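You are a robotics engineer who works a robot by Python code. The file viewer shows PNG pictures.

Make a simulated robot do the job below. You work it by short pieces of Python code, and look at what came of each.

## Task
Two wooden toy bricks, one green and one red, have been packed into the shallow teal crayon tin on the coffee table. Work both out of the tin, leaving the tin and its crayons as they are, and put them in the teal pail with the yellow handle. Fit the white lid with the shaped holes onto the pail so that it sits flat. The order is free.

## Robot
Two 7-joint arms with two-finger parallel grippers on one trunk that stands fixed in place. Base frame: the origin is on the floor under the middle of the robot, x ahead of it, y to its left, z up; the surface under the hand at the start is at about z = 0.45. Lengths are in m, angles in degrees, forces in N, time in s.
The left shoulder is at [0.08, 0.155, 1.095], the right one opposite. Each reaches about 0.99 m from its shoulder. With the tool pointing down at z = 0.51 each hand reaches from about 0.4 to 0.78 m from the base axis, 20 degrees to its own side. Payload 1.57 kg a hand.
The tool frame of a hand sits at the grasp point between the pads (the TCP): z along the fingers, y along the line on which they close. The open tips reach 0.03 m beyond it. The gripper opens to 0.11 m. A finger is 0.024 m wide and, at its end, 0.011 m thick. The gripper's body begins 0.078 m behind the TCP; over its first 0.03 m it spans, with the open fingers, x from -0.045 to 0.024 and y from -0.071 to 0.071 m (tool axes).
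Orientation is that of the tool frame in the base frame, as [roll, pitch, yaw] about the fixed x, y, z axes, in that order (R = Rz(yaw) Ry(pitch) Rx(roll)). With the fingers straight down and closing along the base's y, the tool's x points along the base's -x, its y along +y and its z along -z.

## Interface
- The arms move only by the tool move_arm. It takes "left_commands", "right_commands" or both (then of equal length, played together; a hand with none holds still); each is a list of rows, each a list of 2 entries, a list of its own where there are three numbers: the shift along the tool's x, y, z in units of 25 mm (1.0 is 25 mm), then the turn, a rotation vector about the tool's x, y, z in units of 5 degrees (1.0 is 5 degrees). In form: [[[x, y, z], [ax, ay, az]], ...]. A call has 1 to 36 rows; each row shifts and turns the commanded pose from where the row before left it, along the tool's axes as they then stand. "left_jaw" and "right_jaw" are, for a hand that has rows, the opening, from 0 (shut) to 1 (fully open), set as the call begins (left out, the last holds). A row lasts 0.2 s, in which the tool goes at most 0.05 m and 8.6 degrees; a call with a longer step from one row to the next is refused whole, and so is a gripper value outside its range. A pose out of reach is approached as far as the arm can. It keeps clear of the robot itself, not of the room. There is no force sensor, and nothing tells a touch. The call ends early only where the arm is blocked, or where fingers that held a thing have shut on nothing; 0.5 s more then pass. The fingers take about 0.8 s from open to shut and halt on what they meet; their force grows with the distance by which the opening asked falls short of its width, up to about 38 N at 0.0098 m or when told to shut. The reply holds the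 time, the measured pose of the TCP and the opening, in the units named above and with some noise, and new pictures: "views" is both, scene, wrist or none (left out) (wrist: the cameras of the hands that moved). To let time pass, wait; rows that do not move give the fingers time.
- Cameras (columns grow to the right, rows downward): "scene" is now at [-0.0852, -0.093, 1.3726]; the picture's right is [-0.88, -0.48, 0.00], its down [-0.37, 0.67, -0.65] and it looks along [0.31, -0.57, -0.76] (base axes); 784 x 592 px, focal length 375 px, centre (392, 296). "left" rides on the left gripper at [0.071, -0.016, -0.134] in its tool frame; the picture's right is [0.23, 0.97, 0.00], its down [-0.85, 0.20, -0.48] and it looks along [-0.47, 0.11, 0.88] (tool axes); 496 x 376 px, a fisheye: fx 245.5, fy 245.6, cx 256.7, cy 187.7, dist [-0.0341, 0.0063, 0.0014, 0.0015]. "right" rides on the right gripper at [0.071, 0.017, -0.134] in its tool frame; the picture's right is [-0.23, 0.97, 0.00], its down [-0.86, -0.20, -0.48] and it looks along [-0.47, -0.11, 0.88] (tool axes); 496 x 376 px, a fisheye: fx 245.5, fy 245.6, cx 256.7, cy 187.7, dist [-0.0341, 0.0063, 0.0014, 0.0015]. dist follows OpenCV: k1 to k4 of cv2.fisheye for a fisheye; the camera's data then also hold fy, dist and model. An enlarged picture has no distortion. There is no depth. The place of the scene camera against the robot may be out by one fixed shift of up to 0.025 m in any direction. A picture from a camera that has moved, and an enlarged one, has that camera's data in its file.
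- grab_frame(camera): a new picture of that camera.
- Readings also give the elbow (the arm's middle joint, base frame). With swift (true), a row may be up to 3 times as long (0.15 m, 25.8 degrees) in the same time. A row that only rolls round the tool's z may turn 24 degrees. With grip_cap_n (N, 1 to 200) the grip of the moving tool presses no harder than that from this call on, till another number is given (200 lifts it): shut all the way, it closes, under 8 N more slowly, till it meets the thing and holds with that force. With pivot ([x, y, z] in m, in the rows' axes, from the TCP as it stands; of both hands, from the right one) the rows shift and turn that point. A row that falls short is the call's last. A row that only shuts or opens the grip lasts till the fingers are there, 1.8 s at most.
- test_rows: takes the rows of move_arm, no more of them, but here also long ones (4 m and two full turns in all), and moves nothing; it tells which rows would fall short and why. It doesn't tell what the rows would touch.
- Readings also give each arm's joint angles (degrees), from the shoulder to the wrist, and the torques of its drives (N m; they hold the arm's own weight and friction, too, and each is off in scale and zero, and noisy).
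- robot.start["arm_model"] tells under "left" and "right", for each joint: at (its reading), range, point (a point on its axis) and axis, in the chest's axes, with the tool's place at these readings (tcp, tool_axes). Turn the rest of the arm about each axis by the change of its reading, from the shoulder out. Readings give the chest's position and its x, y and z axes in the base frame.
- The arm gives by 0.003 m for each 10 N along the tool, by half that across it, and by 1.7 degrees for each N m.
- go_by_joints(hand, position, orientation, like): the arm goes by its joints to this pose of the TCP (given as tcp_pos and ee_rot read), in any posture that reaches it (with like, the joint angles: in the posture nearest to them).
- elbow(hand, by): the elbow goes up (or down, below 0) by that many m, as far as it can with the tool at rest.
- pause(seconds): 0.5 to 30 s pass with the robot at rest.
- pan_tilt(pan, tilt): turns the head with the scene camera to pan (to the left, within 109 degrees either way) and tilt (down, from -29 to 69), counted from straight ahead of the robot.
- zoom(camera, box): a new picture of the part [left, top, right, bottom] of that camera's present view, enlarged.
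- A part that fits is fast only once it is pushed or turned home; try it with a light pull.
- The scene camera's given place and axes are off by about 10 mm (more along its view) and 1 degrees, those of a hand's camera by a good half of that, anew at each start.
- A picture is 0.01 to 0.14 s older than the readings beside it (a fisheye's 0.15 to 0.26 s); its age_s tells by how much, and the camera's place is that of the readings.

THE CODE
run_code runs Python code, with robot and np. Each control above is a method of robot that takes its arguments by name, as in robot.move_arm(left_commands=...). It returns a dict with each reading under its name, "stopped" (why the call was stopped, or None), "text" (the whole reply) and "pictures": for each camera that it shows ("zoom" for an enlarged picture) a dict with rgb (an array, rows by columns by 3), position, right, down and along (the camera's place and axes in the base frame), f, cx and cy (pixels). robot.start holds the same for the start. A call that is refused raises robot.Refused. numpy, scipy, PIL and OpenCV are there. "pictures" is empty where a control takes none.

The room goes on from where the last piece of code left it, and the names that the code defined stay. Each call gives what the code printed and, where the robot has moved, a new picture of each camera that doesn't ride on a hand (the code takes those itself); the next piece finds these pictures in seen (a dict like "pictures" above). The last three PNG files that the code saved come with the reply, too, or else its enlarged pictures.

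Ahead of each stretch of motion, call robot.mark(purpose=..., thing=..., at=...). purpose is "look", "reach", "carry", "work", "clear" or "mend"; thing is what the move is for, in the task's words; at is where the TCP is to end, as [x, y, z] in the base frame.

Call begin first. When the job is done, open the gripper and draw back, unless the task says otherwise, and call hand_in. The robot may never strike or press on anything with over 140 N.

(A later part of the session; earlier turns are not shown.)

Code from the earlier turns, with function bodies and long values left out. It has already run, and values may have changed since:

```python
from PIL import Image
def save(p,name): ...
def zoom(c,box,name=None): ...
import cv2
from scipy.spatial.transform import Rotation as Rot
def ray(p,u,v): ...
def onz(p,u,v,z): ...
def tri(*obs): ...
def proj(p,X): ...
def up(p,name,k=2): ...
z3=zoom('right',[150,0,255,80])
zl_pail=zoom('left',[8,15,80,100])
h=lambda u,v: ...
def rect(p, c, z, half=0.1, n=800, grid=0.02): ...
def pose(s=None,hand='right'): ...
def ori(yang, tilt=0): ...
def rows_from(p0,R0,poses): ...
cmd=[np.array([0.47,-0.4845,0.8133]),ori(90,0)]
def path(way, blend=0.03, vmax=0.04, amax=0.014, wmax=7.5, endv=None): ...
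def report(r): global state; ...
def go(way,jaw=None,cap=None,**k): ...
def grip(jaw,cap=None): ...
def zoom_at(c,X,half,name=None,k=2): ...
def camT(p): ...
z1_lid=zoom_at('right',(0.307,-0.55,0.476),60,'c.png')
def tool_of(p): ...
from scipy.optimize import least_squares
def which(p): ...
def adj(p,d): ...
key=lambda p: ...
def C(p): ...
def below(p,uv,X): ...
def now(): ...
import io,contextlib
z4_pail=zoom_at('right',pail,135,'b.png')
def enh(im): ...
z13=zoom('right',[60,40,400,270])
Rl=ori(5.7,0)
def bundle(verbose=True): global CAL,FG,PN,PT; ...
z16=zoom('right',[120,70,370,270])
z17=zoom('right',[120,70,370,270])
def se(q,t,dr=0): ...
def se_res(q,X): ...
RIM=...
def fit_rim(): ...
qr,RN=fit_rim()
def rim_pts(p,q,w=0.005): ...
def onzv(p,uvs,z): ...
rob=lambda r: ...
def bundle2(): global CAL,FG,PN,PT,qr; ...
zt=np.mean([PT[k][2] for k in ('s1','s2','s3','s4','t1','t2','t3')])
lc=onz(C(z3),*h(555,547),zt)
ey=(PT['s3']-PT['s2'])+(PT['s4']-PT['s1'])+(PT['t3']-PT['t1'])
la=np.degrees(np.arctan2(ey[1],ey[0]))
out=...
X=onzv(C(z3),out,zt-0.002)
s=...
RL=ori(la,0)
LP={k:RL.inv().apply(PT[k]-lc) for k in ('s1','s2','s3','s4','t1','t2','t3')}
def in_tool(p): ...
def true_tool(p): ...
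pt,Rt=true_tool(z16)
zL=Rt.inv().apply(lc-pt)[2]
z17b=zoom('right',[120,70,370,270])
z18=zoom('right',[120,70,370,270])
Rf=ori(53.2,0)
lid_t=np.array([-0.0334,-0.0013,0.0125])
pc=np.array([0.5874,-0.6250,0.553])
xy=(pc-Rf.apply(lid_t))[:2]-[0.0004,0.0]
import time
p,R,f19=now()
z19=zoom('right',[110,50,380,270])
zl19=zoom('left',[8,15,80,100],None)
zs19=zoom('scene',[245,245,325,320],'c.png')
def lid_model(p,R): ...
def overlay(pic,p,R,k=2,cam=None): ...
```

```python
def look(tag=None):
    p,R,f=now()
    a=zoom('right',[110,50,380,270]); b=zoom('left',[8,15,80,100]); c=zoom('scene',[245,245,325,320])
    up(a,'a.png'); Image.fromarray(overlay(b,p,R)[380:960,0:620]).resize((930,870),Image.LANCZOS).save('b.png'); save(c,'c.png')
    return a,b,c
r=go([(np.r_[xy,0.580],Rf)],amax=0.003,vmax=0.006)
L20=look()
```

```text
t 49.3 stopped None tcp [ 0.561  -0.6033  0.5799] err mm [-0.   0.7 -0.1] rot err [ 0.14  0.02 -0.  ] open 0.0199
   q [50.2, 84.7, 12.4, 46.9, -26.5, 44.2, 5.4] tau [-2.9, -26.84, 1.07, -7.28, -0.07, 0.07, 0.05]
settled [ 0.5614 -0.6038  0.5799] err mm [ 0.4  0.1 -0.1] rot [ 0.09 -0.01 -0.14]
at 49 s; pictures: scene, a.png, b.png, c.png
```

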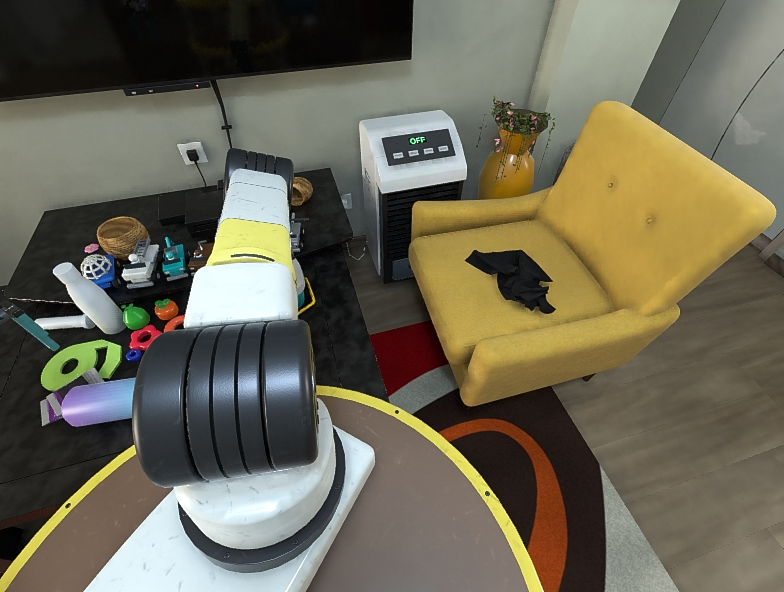

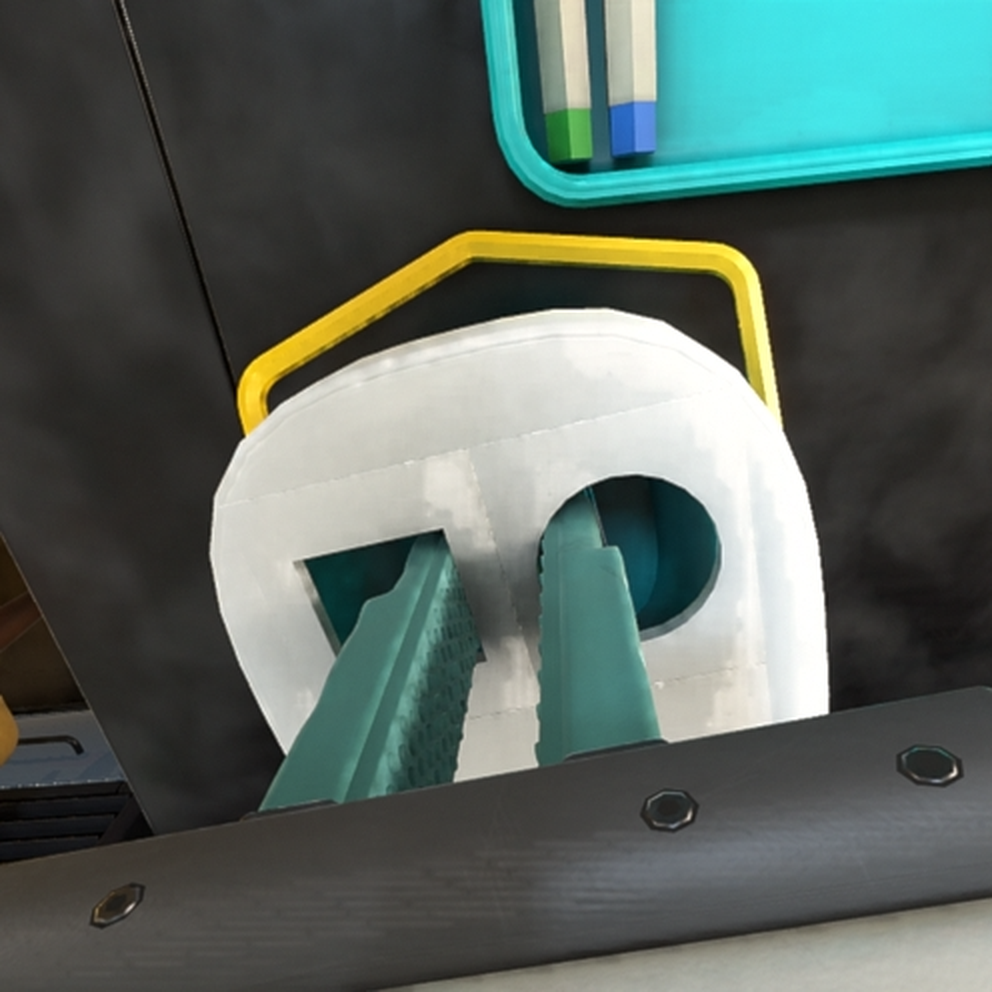

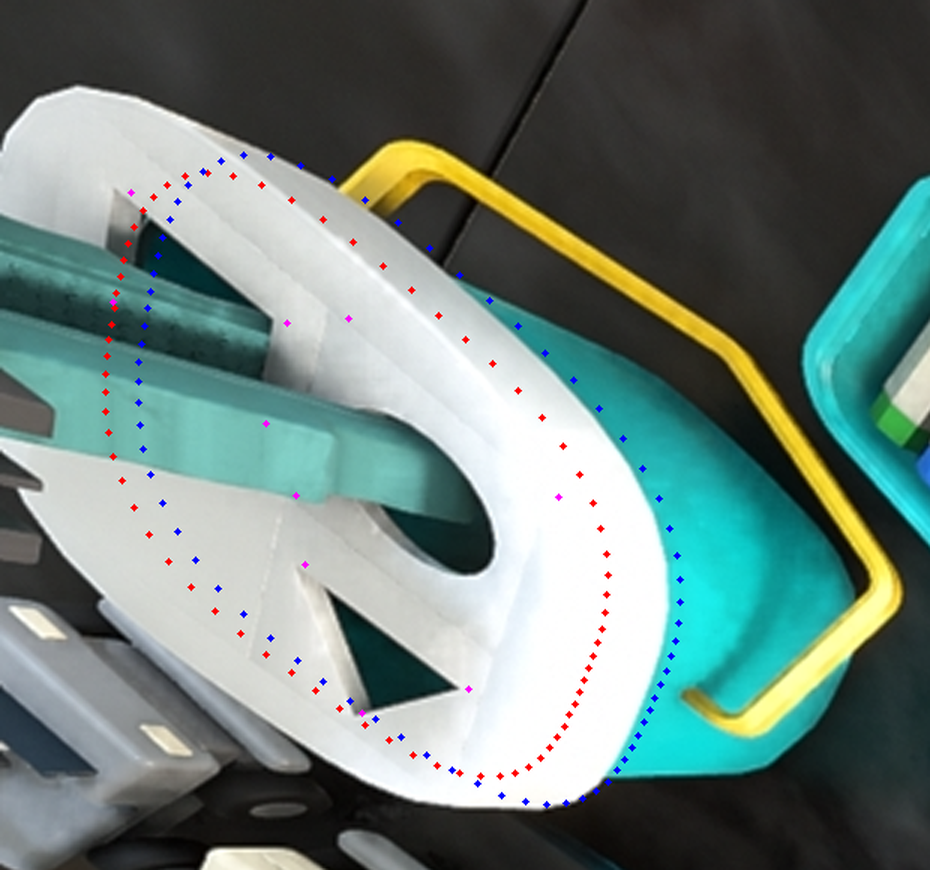

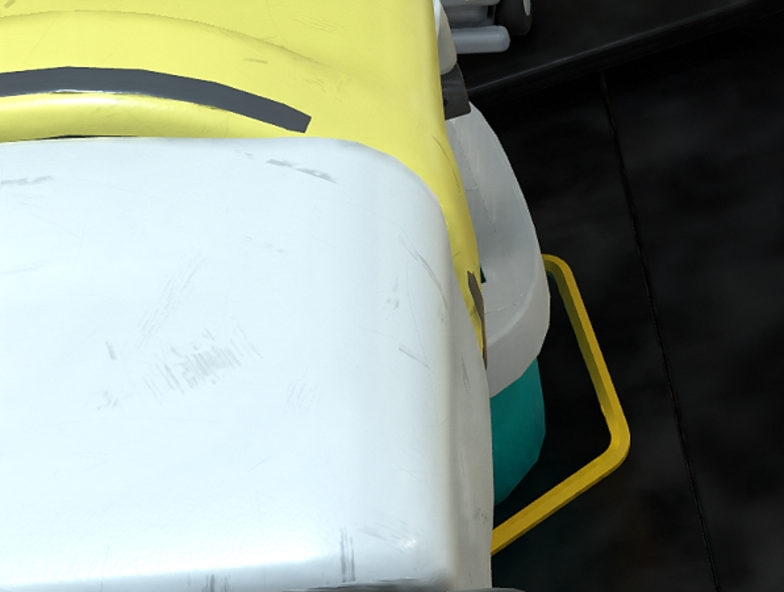

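```python
robot.mark(purpose='work',thing='white lid',at=[round(xy[0],4),round(xy[1],4),0.566])
r=go([(np.r_[xy,0.566],Rf)],amax=0.002,vmax=0.003)
L21=look()
```

```text
t 50.8 stopped None tcp [ 0.5603 -0.6023  0.5693] err mm [-0.7  1.7  3.3] rot err [-0.02  0.14  0.1 ] open 0.0199
   q [50.0, 86.7, 12.3, 44.4, -26.4, 44.7, 5.0] tau [-2.27, -21.98, 0.85, -7.31, 0.04, -0.32, -0.1]
settled [ 0.5616 -0.6028  0.5689] err mm [0.6 1.1 2.9] rot [-0.05  0.2  -0.07]
at 51 s; pictures: scene, a.png, b.png, c.png
```

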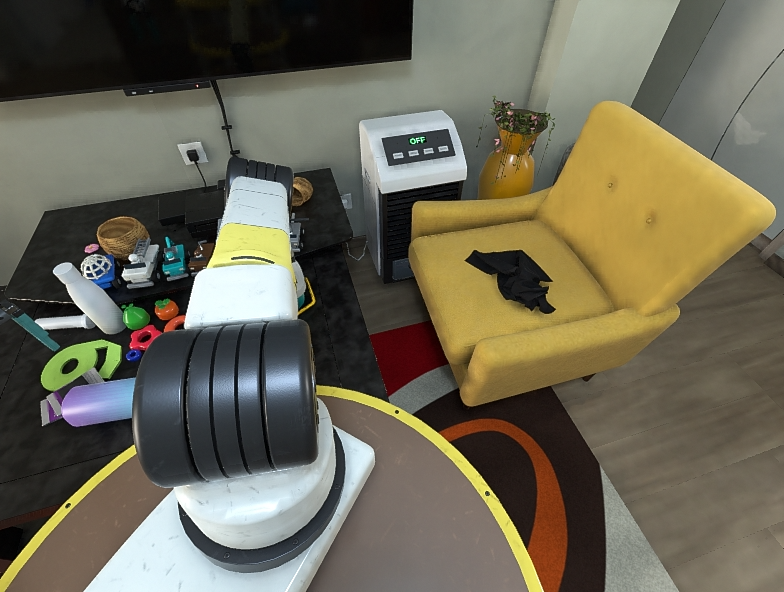

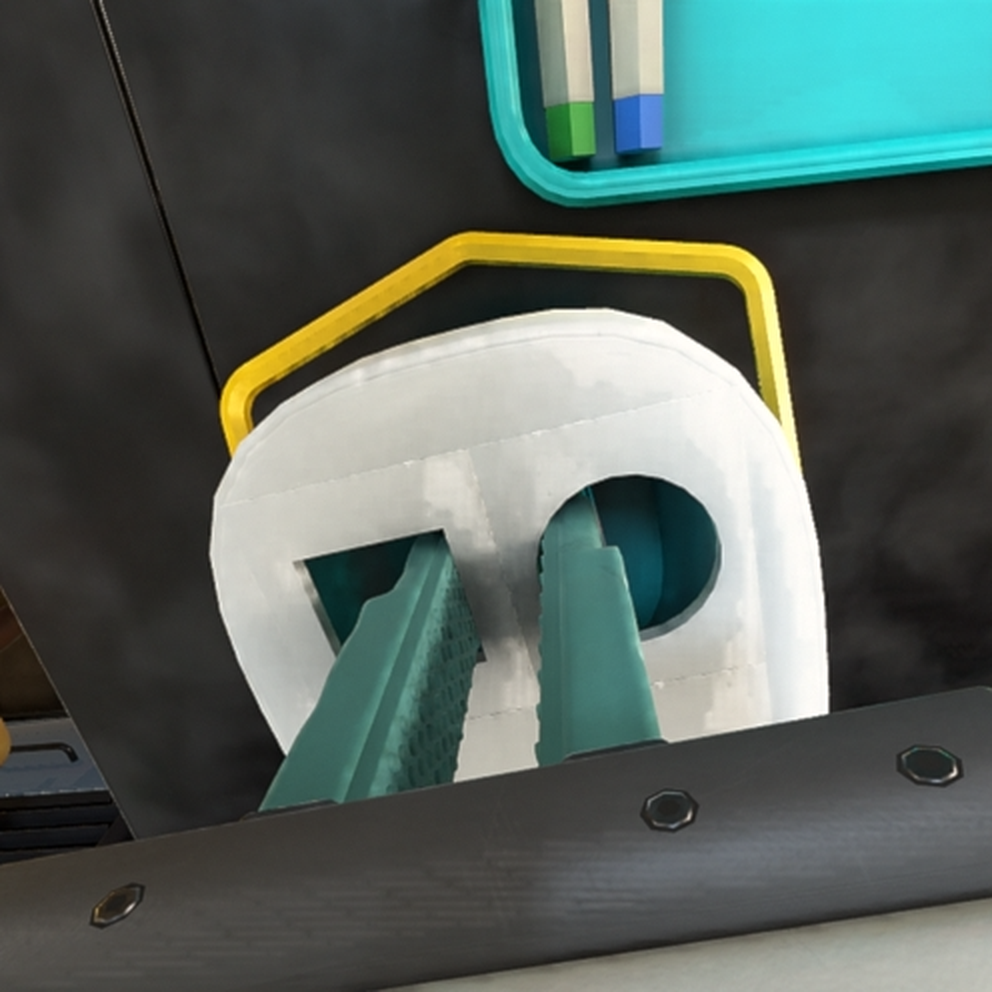

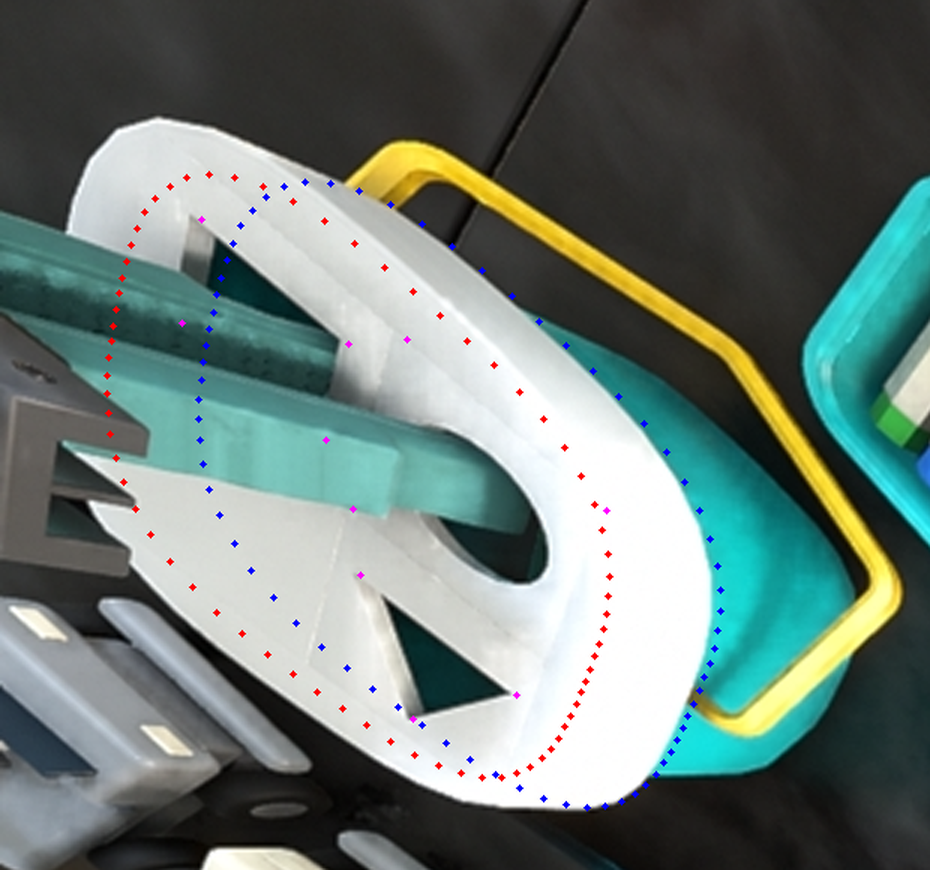

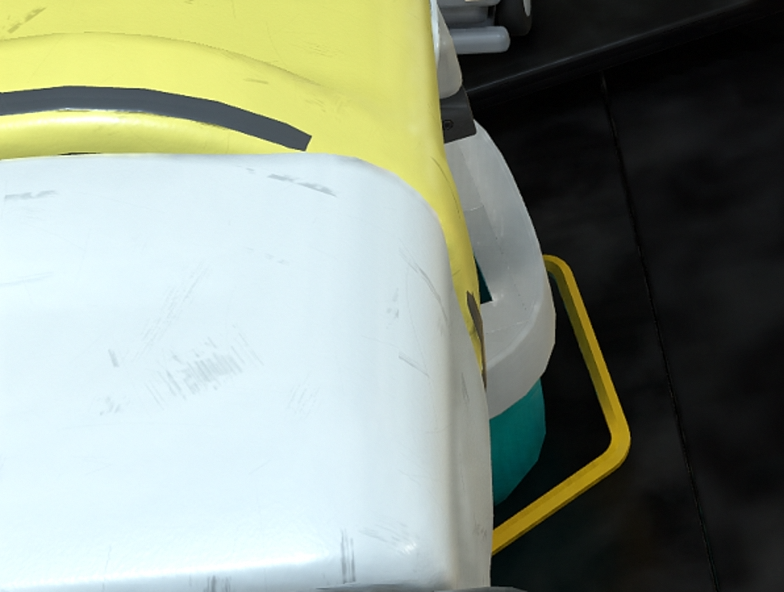

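```python
print('plate',PT['t2'][2]-below(zl_pail,h(267,110),PT['t2'])[2], PT['s2'][2]-below(z1_lid,h(359,655),PT['s2'])[2])
robot.mark(purpose='work',thing='white lid',at=[round(xy[0],4),round(xy[1],4),0.568])
r=go([(np.r_[xy+[0.0005,-0.0007],0.560],Rf)],amax=0.002,vmax=0.003)
L22=look()
```

```text
plate 0.005358825941463585 0.004228092041793696
t 51.8 stopped None tcp [ 0.5639 -0.6044  0.5694] err mm [2.4 0.3 9.4] rot err [ 0.  -0.   0.1] open 0.0199
   q [50.0, 87.3, 12.5, 43.1, -26.2, 45.3, 4.5] tau [-1.1, -15.44, -0.44, -5.33, -0.31, -1.26, 0.01]
settled [ 0.5621 -0.6052  0.5688] err mm [ 0.6 -0.6  8.8] rot [ 0.06 -0.01 -0.04]
at 52 s; pictures: scene, a.png, b.png, c.png
```

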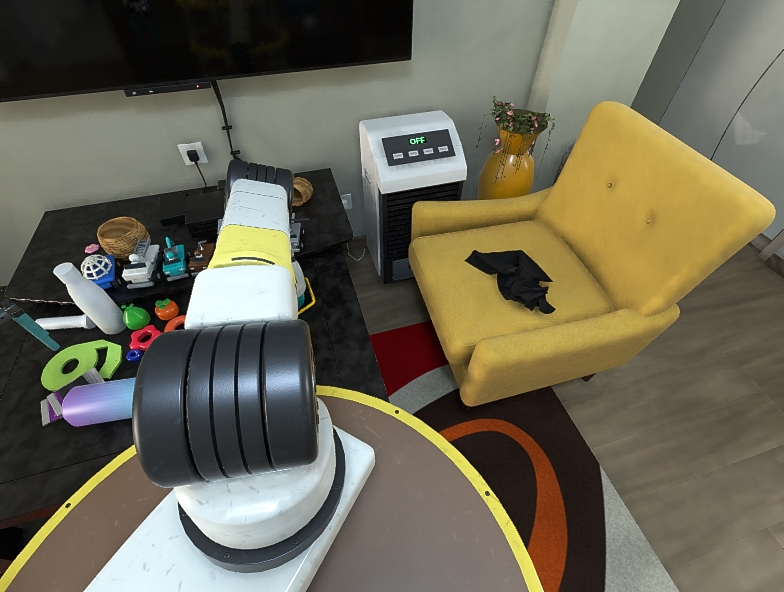

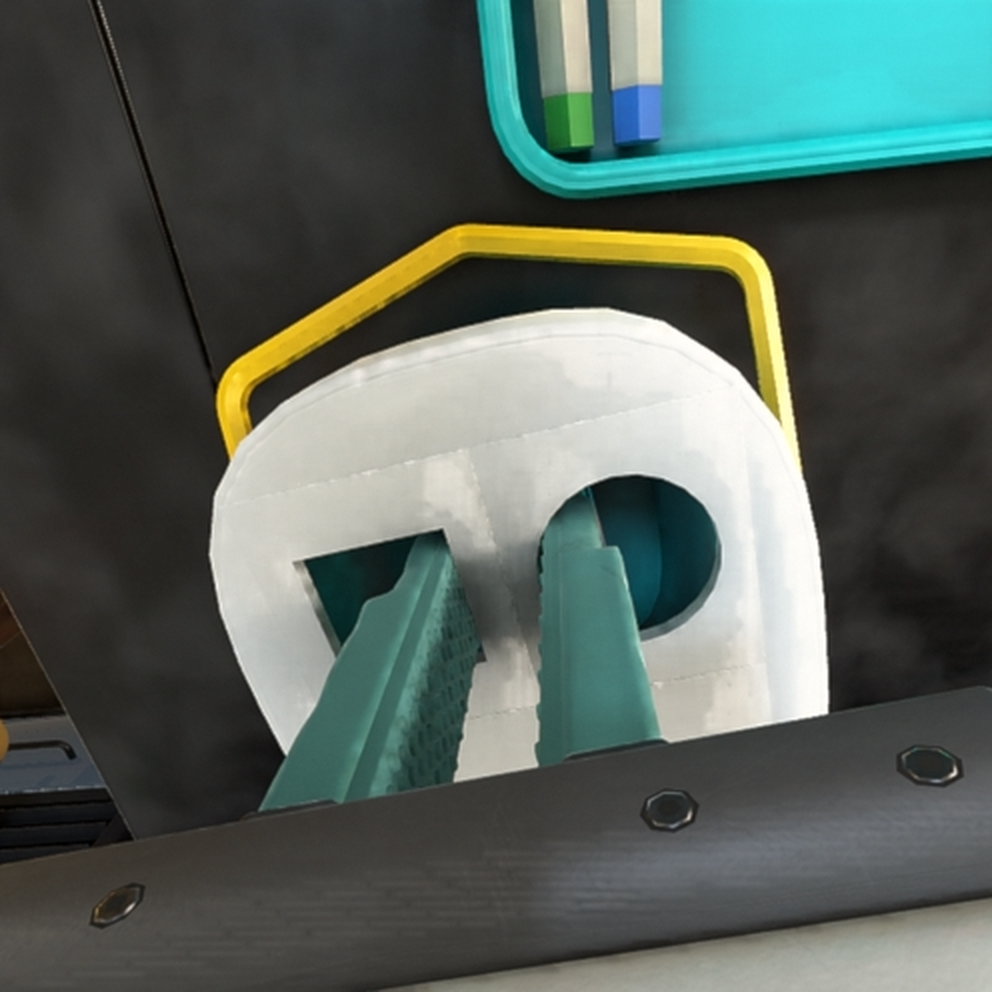

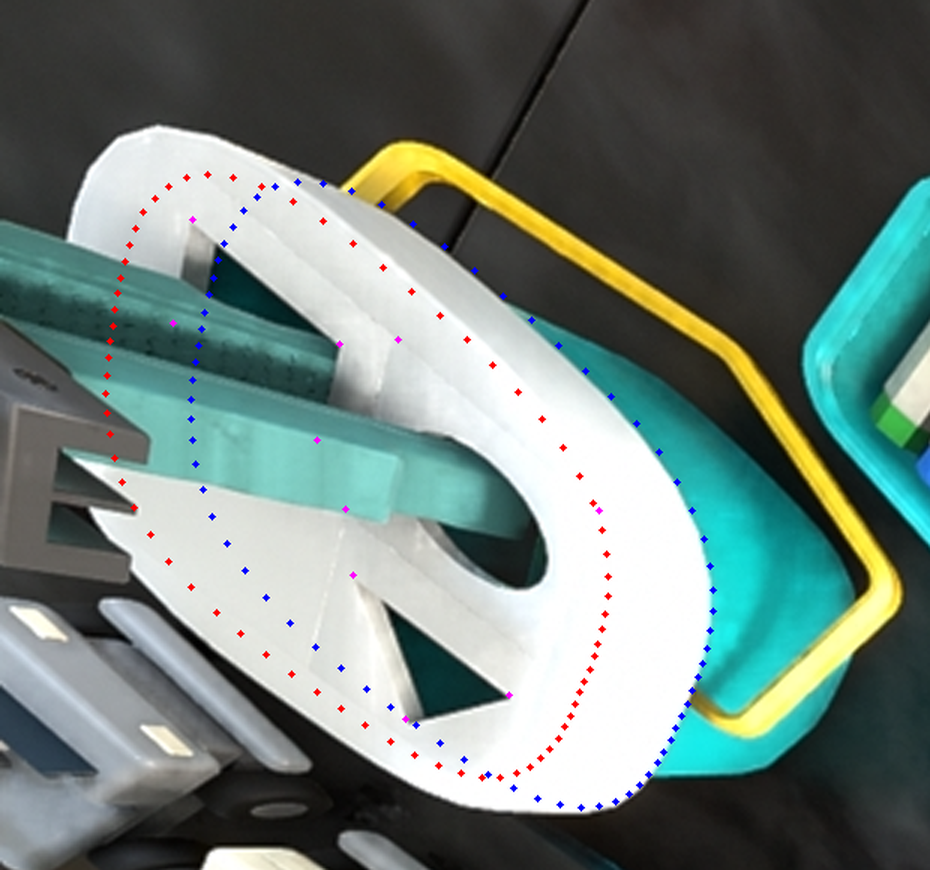

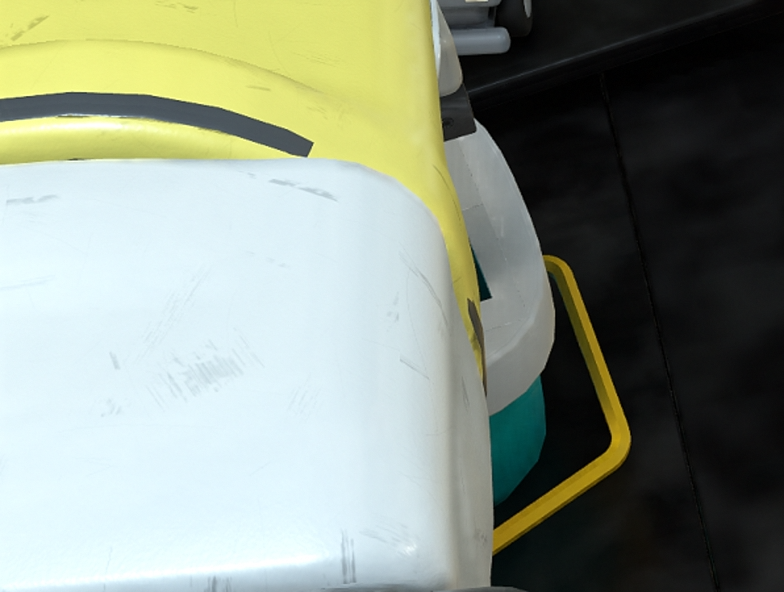

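```python
robot.mark(purpose='work',thing='white lid',at=[round(xy[0],4),round(xy[1],4),0.5725])
r=go([(np.r_[xy+[0,-0.0004],0.5725],Rf)],amax=0.002,vmax=0.003)
time.sleep(0.4)
L23=look()
def shift(a,b,box):
    x0,y0,x1,y1=box; A=cv2.cvtColor(a['rgb'][y0:y1,x0:x1],cv2.COLOR_RGB2GRAY).astype(np.float32); B=cv2.cvtColor(b['rgb'][y0:y1,x0:x1],cv2.COLOR_RGB2GRAY).astype(np.float32)
    W=np.eye(2,3,dtype=np.float32); cv2.findTransformECC(A,B,W,cv2.MOTION_TRANSLATION,(3,100,1e-6),None,5); return W[:,2]
for L in (L20,L21,L22,L23): print('handle',shift(zl19,L[1],(262,345,305,440)),'tin',shift(zl19,L[1],(290,245,380,370)))
```

```text
t 53.4 stopped None tcp [ 0.5622 -0.6028  0.571 ] err mm [ 1.2  1.6 -1.5] rot err [ 0.2  0.1 -0. ] open 0.0199
   q [50.1, 86.1, 12.3, 45.3, -26.1, 44.4, 4.9] tau [-2.58, -26.81, 0.8, -7.87, -0.01, 0.04, 0.03]
settled [ 0.5603 -0.6036  0.5721] err mm [-0.8  0.7 -0.4] rot [ 0.16  0.03 -0.04]
handle [0.0406 0.0991] tin [0.0499 0.1162]
handle [0.0466 0.0716] tin [0.0709 0.2043]
handle [0.0213 0.2955] tin [0.0559 0.3234]
handle [-0.1094  0.1399] tin [-0.0455 -0.0139]
at 53 s; pictures: scene, a.png, b.png, c.png
```

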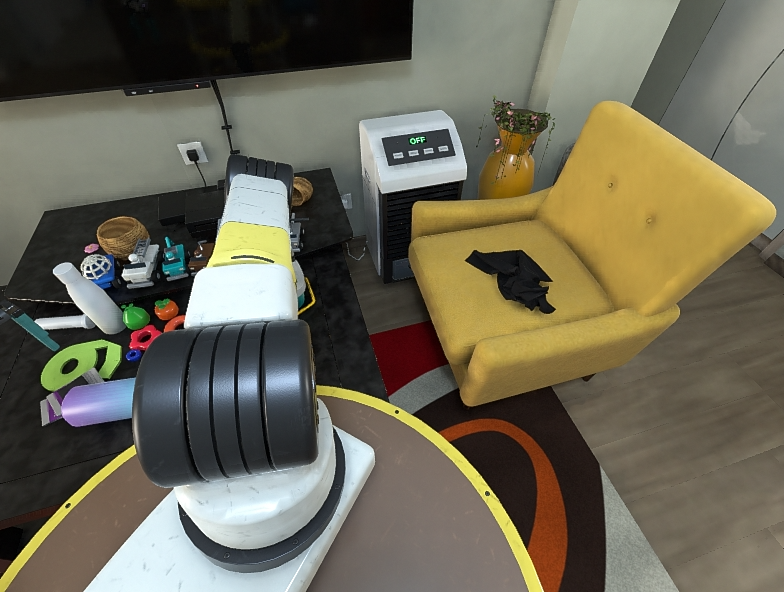

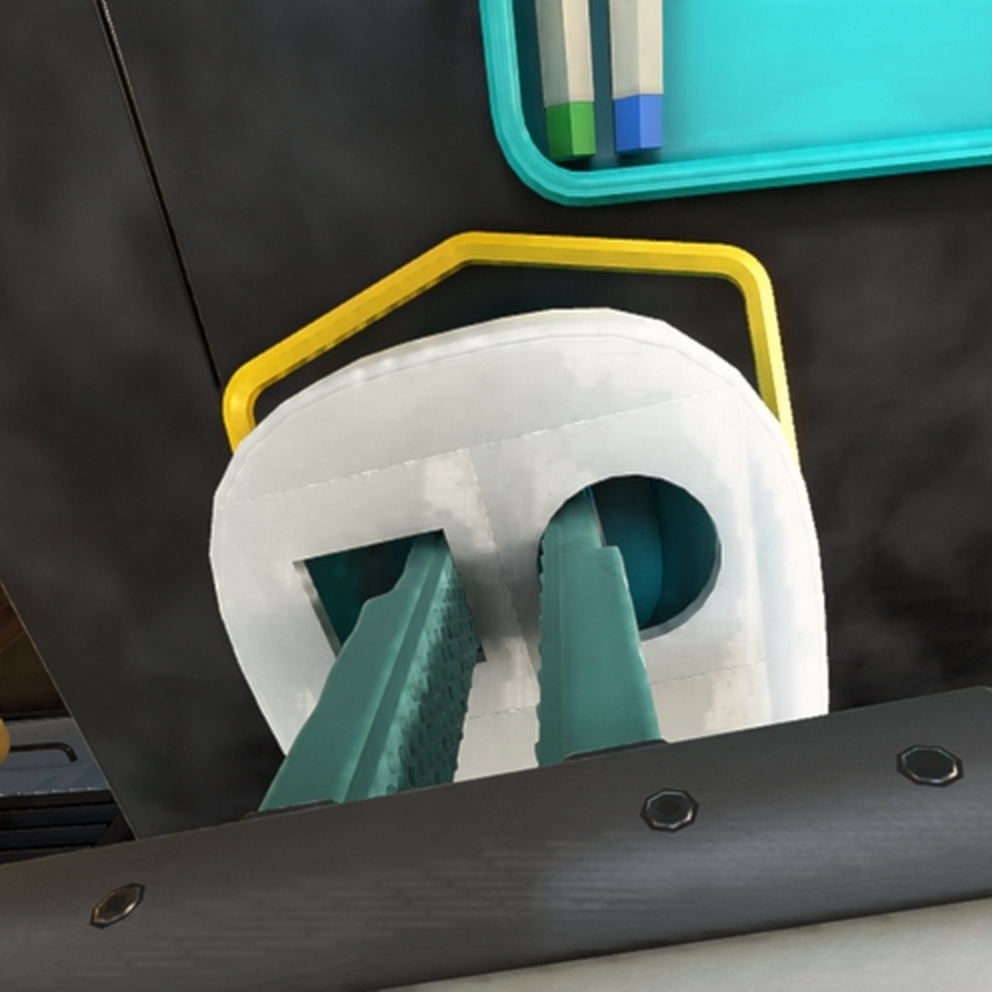

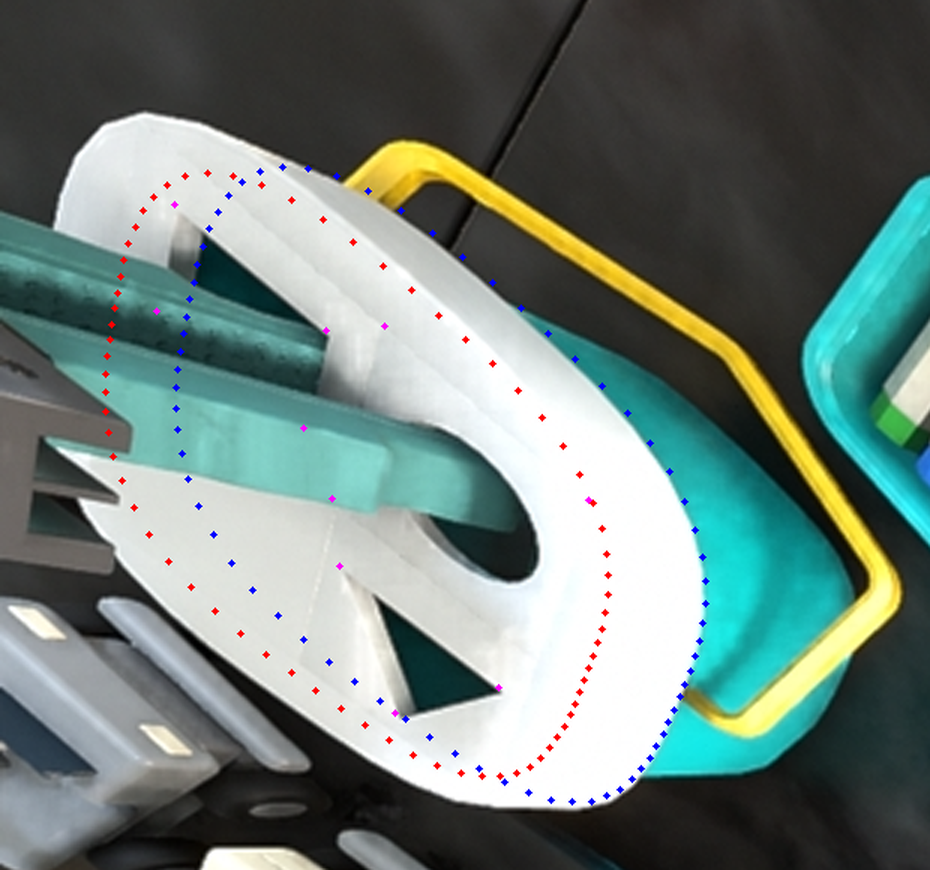

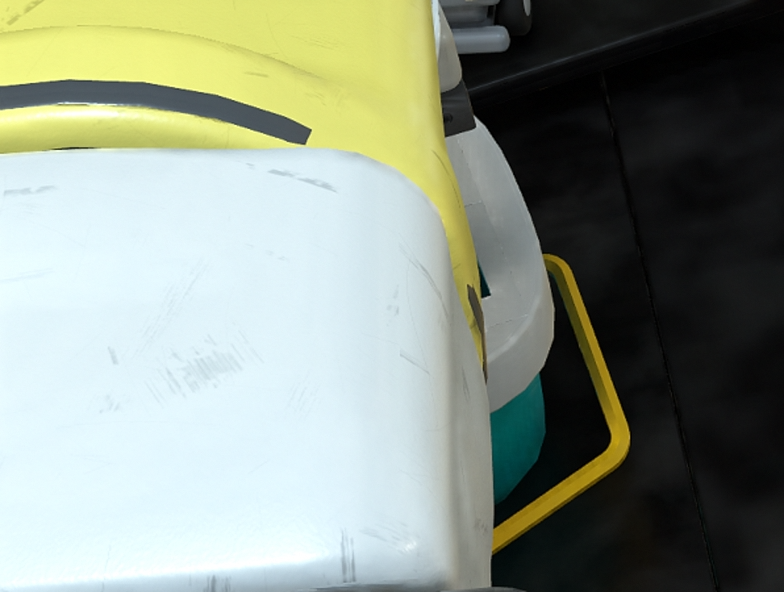

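```python
robot.mark(purpose='work',thing='white lid',at=[round(xy[0],4),round(xy[1],4),0.568])
r=go([(np.r_[xy+[0,-0.0005],0.568],Rf),(np.r_[xy+[-0.0006,0.0002],0.5545],Rf)],amax=0.002,vmax=0.004,blend=0.002)
L24=look()
for L in (L21,L22,L23,L24): print('handle',shift(zl19,L[1],(262,345,305,440)),'lid',shift(L21[1],L[1],(115,380,190,440)),'lid in hand',shift(L21[0],L[0],(135,250,240,330)))
```

```text
t 55.0 stopped None tcp [ 0.5626 -0.6045  0.5691] err mm [ 2.2 -0.7 14.6] rot err [ 0.08 -0.06 -0.1 ] open 0.0199
   q [49.9, 87.6, 12.4, 42.6, -25.9, 45.5, 4.3] tau [-1.8, -10.11, -0.82, -2.67, -0.24, -1.85, -0.01]
settled [ 0.5628 -0.6041  0.5698] err mm [ 2.3 -0.3 15.3] rot [ 0.05 -0.08 -0.1 ]
handle [0.0466 0.0716] lid [ 0. -0.] lid in hand [0. 0.]
handle [0.0213 0.2955] lid [-0.0557  1.6451] lid in hand [0.0389 0.0421]
handle [-0.1094  0.1399] lid [-2.8434 -0.3797] lid in hand [-0.0042  0.0429]
handle [0.2173 0.736 ] lid [0.2103 1.8682] lid in hand [-0.0214  0.0694]
at 55 s; pictures: scene, a.png, b.png, c.png
```

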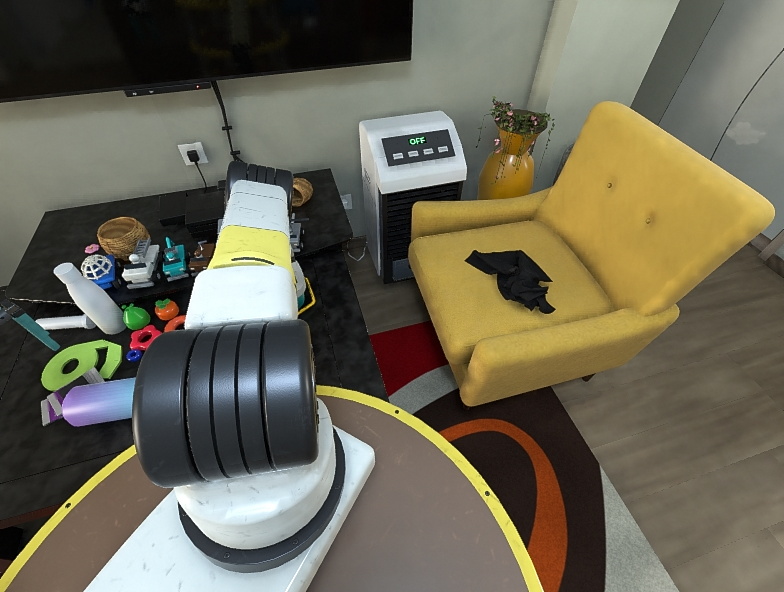

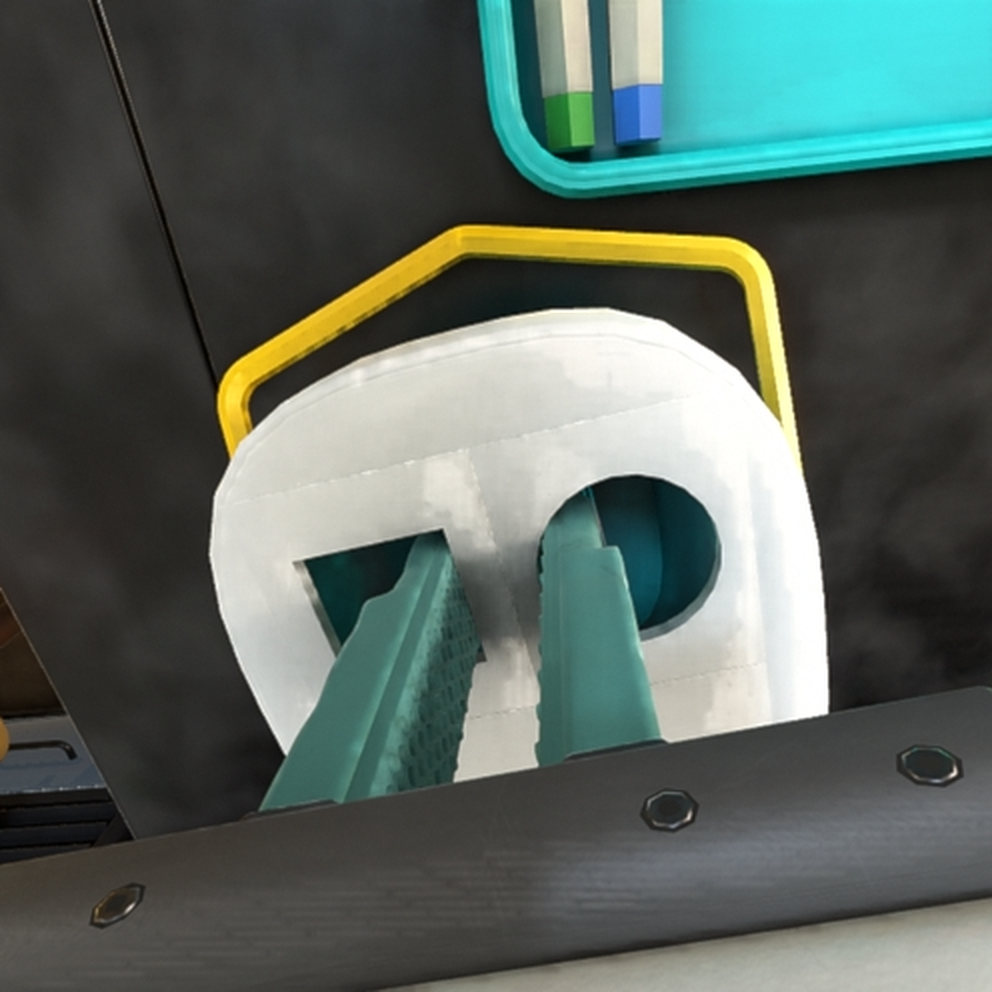

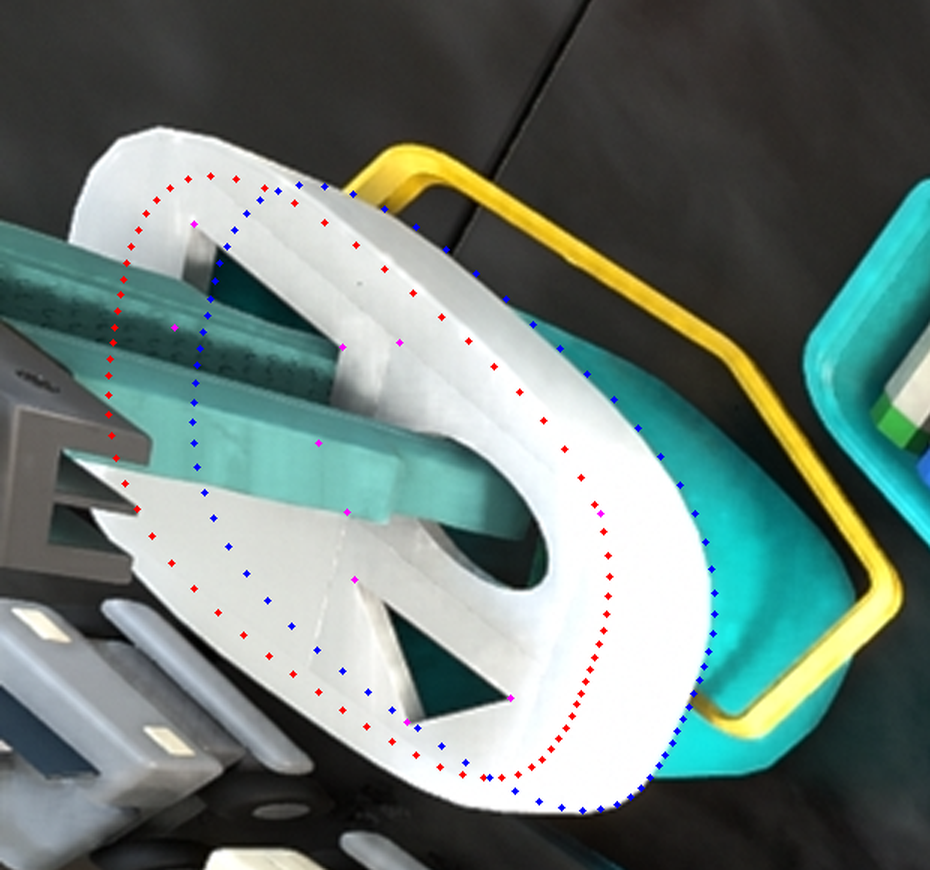

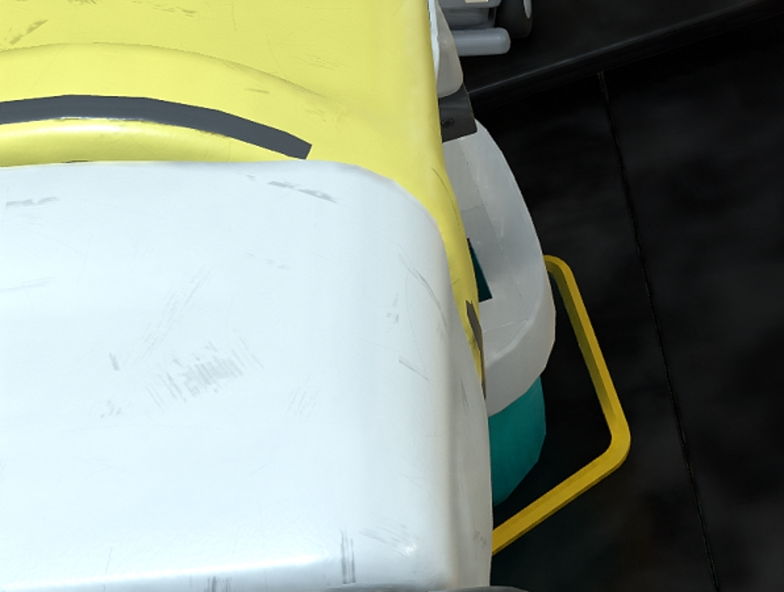

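```python
end=np.array([0.52,-0.47,0.72])
robot.mark(purpose='clear',thing='white lid',at=end.tolist())
r=go([(np.r_[xy+[0.0002,-0.0007],0.569],Rf)],amax=0.004,vmax=0.006)
r=grip(0.035)
assert r['right_opening']>0.032
r=go([(np.r_[xy+[0.0002,-0.0007],0.68],Rf),(end,Rf)],amax=0.008,vmax=0.035,blend=0.045)
time.sleep(0.5)
p,R,f25=now()
z25=zoom_at('right',(0.57,-0.53,0.5),150,'a.png')
zl25=zoom('left',[8,15,80,100]); up(zl25,'b.png')
zs25=zoom('scene',[245,245,325,320],'c.png')
```

```text
t 55.9 stopped None tcp [ 0.5627 -0.6047  0.5692] err mm [ 1.5 -0.   0.2] rot err [ 0. -0.  0.] open 0.0199
   q [49.9, 86.9, 12.1, 43.9, -25.8, 44.8, 4.6] tau [-2.27, -24.57, 1.0, -7.22, 0.12, 0.23, -0.03]
t 56.7 stopped None tcp [ 0.5614 -0.6049  0.5676] err mm [ 0.2 -0.2 -1.4] rot err [0.06 0.08 0.  ] open 0.035
   q [50.0, 86.9, 12.1, 44.1, -25.9, 44.6, 4.6] tau [-3.23, -26.91, 0.95, -8.5, 0.03, 0.08, 0.07]
t 59.4 stopped None tcp [ 0.5213 -0.4687  0.7191] err mm [ 1.3  1.3 -0.9] rot err [ 0. -0.  0.] open 0.035
   q [42.7, 54.3, 7.9, 95.9, -30.7, 27.4, 25.5] tau [-2.21, -22.07, 1.5, -6.24, 0.05, 0.06, -0.07]
settled [ 0.5204 -0.4703  0.7202] err mm [ 0.4 -0.3  0.2] rot [-0.03  0.05  0.02]
at 59 s; pictures: scene, a.png, b.png, c.png
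```

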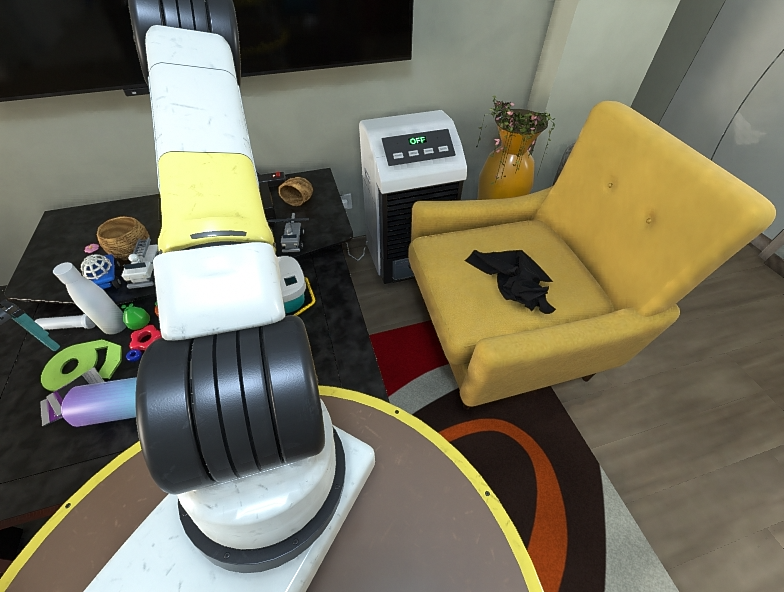

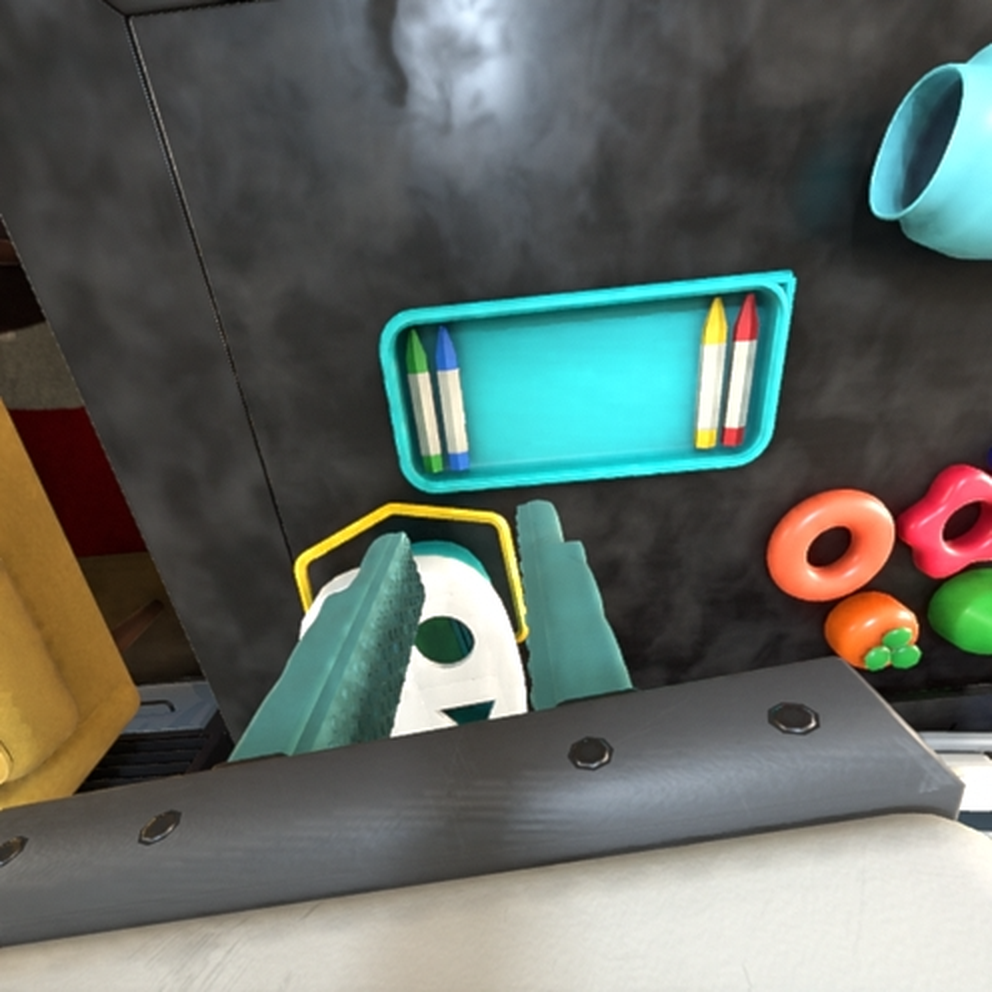

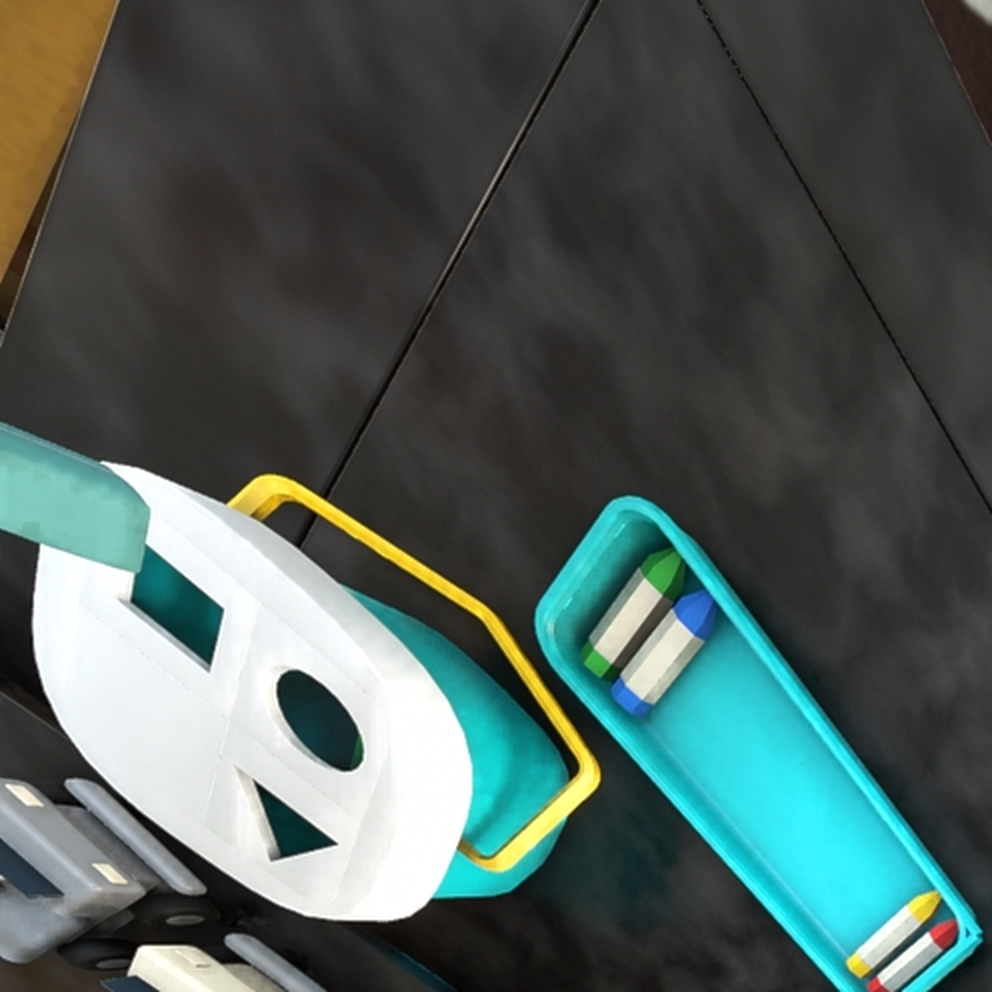

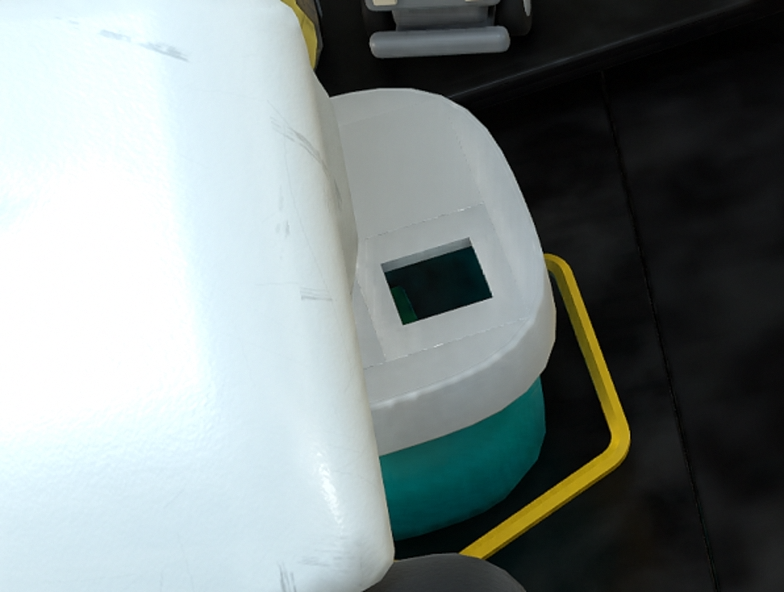

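```python
r=grip(0.11)
z26=zoom_at('right',(0.575,-0.615,0.556),70,'a.png')
ob=[(zl25,h(238,771),'t1'),(zl25,h(275,859),'t2'),(zl25,h(337,843),'t3'),(zl25,h(224,609),'s3'),(zl25,h(212,672),'s4'),(zl25,h(119,599),'s1'),(zs25,(381,264),'s4'),(zs25,(470,238),'s1'),(zs25,(492,297),'s2'),(zs25,(402,325),'s3')]
def res(x):
    Rm=Rot.from_rotvec(x[3:])*ori(52.8,0)
    return np.concatenate([proj(C(p),x[:3]+Rm.apply(LP[k]))[0]-uv for p,uv,k in ob])
s=least_squares(res,[0.587,-0.625,0.557,0,0,0],x_scale=0.001)
print('lid top centre',s.x[:3],'turn',np.degrees(s.x[3:]),'rim',qr[:3],'max px',np.abs(s.fun).max())
print('lid shift since pressed (px)',shift(L21[1],zl25,(115,380,190,440)),'pail since start',shift(zl_pail,zl25,(262,345,305,440)),'tin since start',shift(zl_pail,zl25,(275,245,355,335)))
```

```text
t 60.4 stopped None tcp [ 0.5214 -0.4691  0.7193] err mm [ 1.4  0.9 -0.7] rot err [ 0.12  0.16 -0.  ] open 0.1102
   q [42.9, 54.4, 8.2, 95.6, -30.6, 27.9, 25.2] tau [-2.52, -22.41, 1.42, -6.05, 0.0, 0.1, -0.01]
lid top centre [ 0.5888 -0.6263  0.5557] turn [1.3754 0.194  0.2522] rim [ 0.5878 -0.6255  0.552 ] max px 2.9274693833584706
lid shift since pressed (px) [-0.9551  1.0481] pail since start [-0.7201  0.3848] tin since start [-0.2852  0.3936]
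at 60 s; pictures: scene, a.png
```

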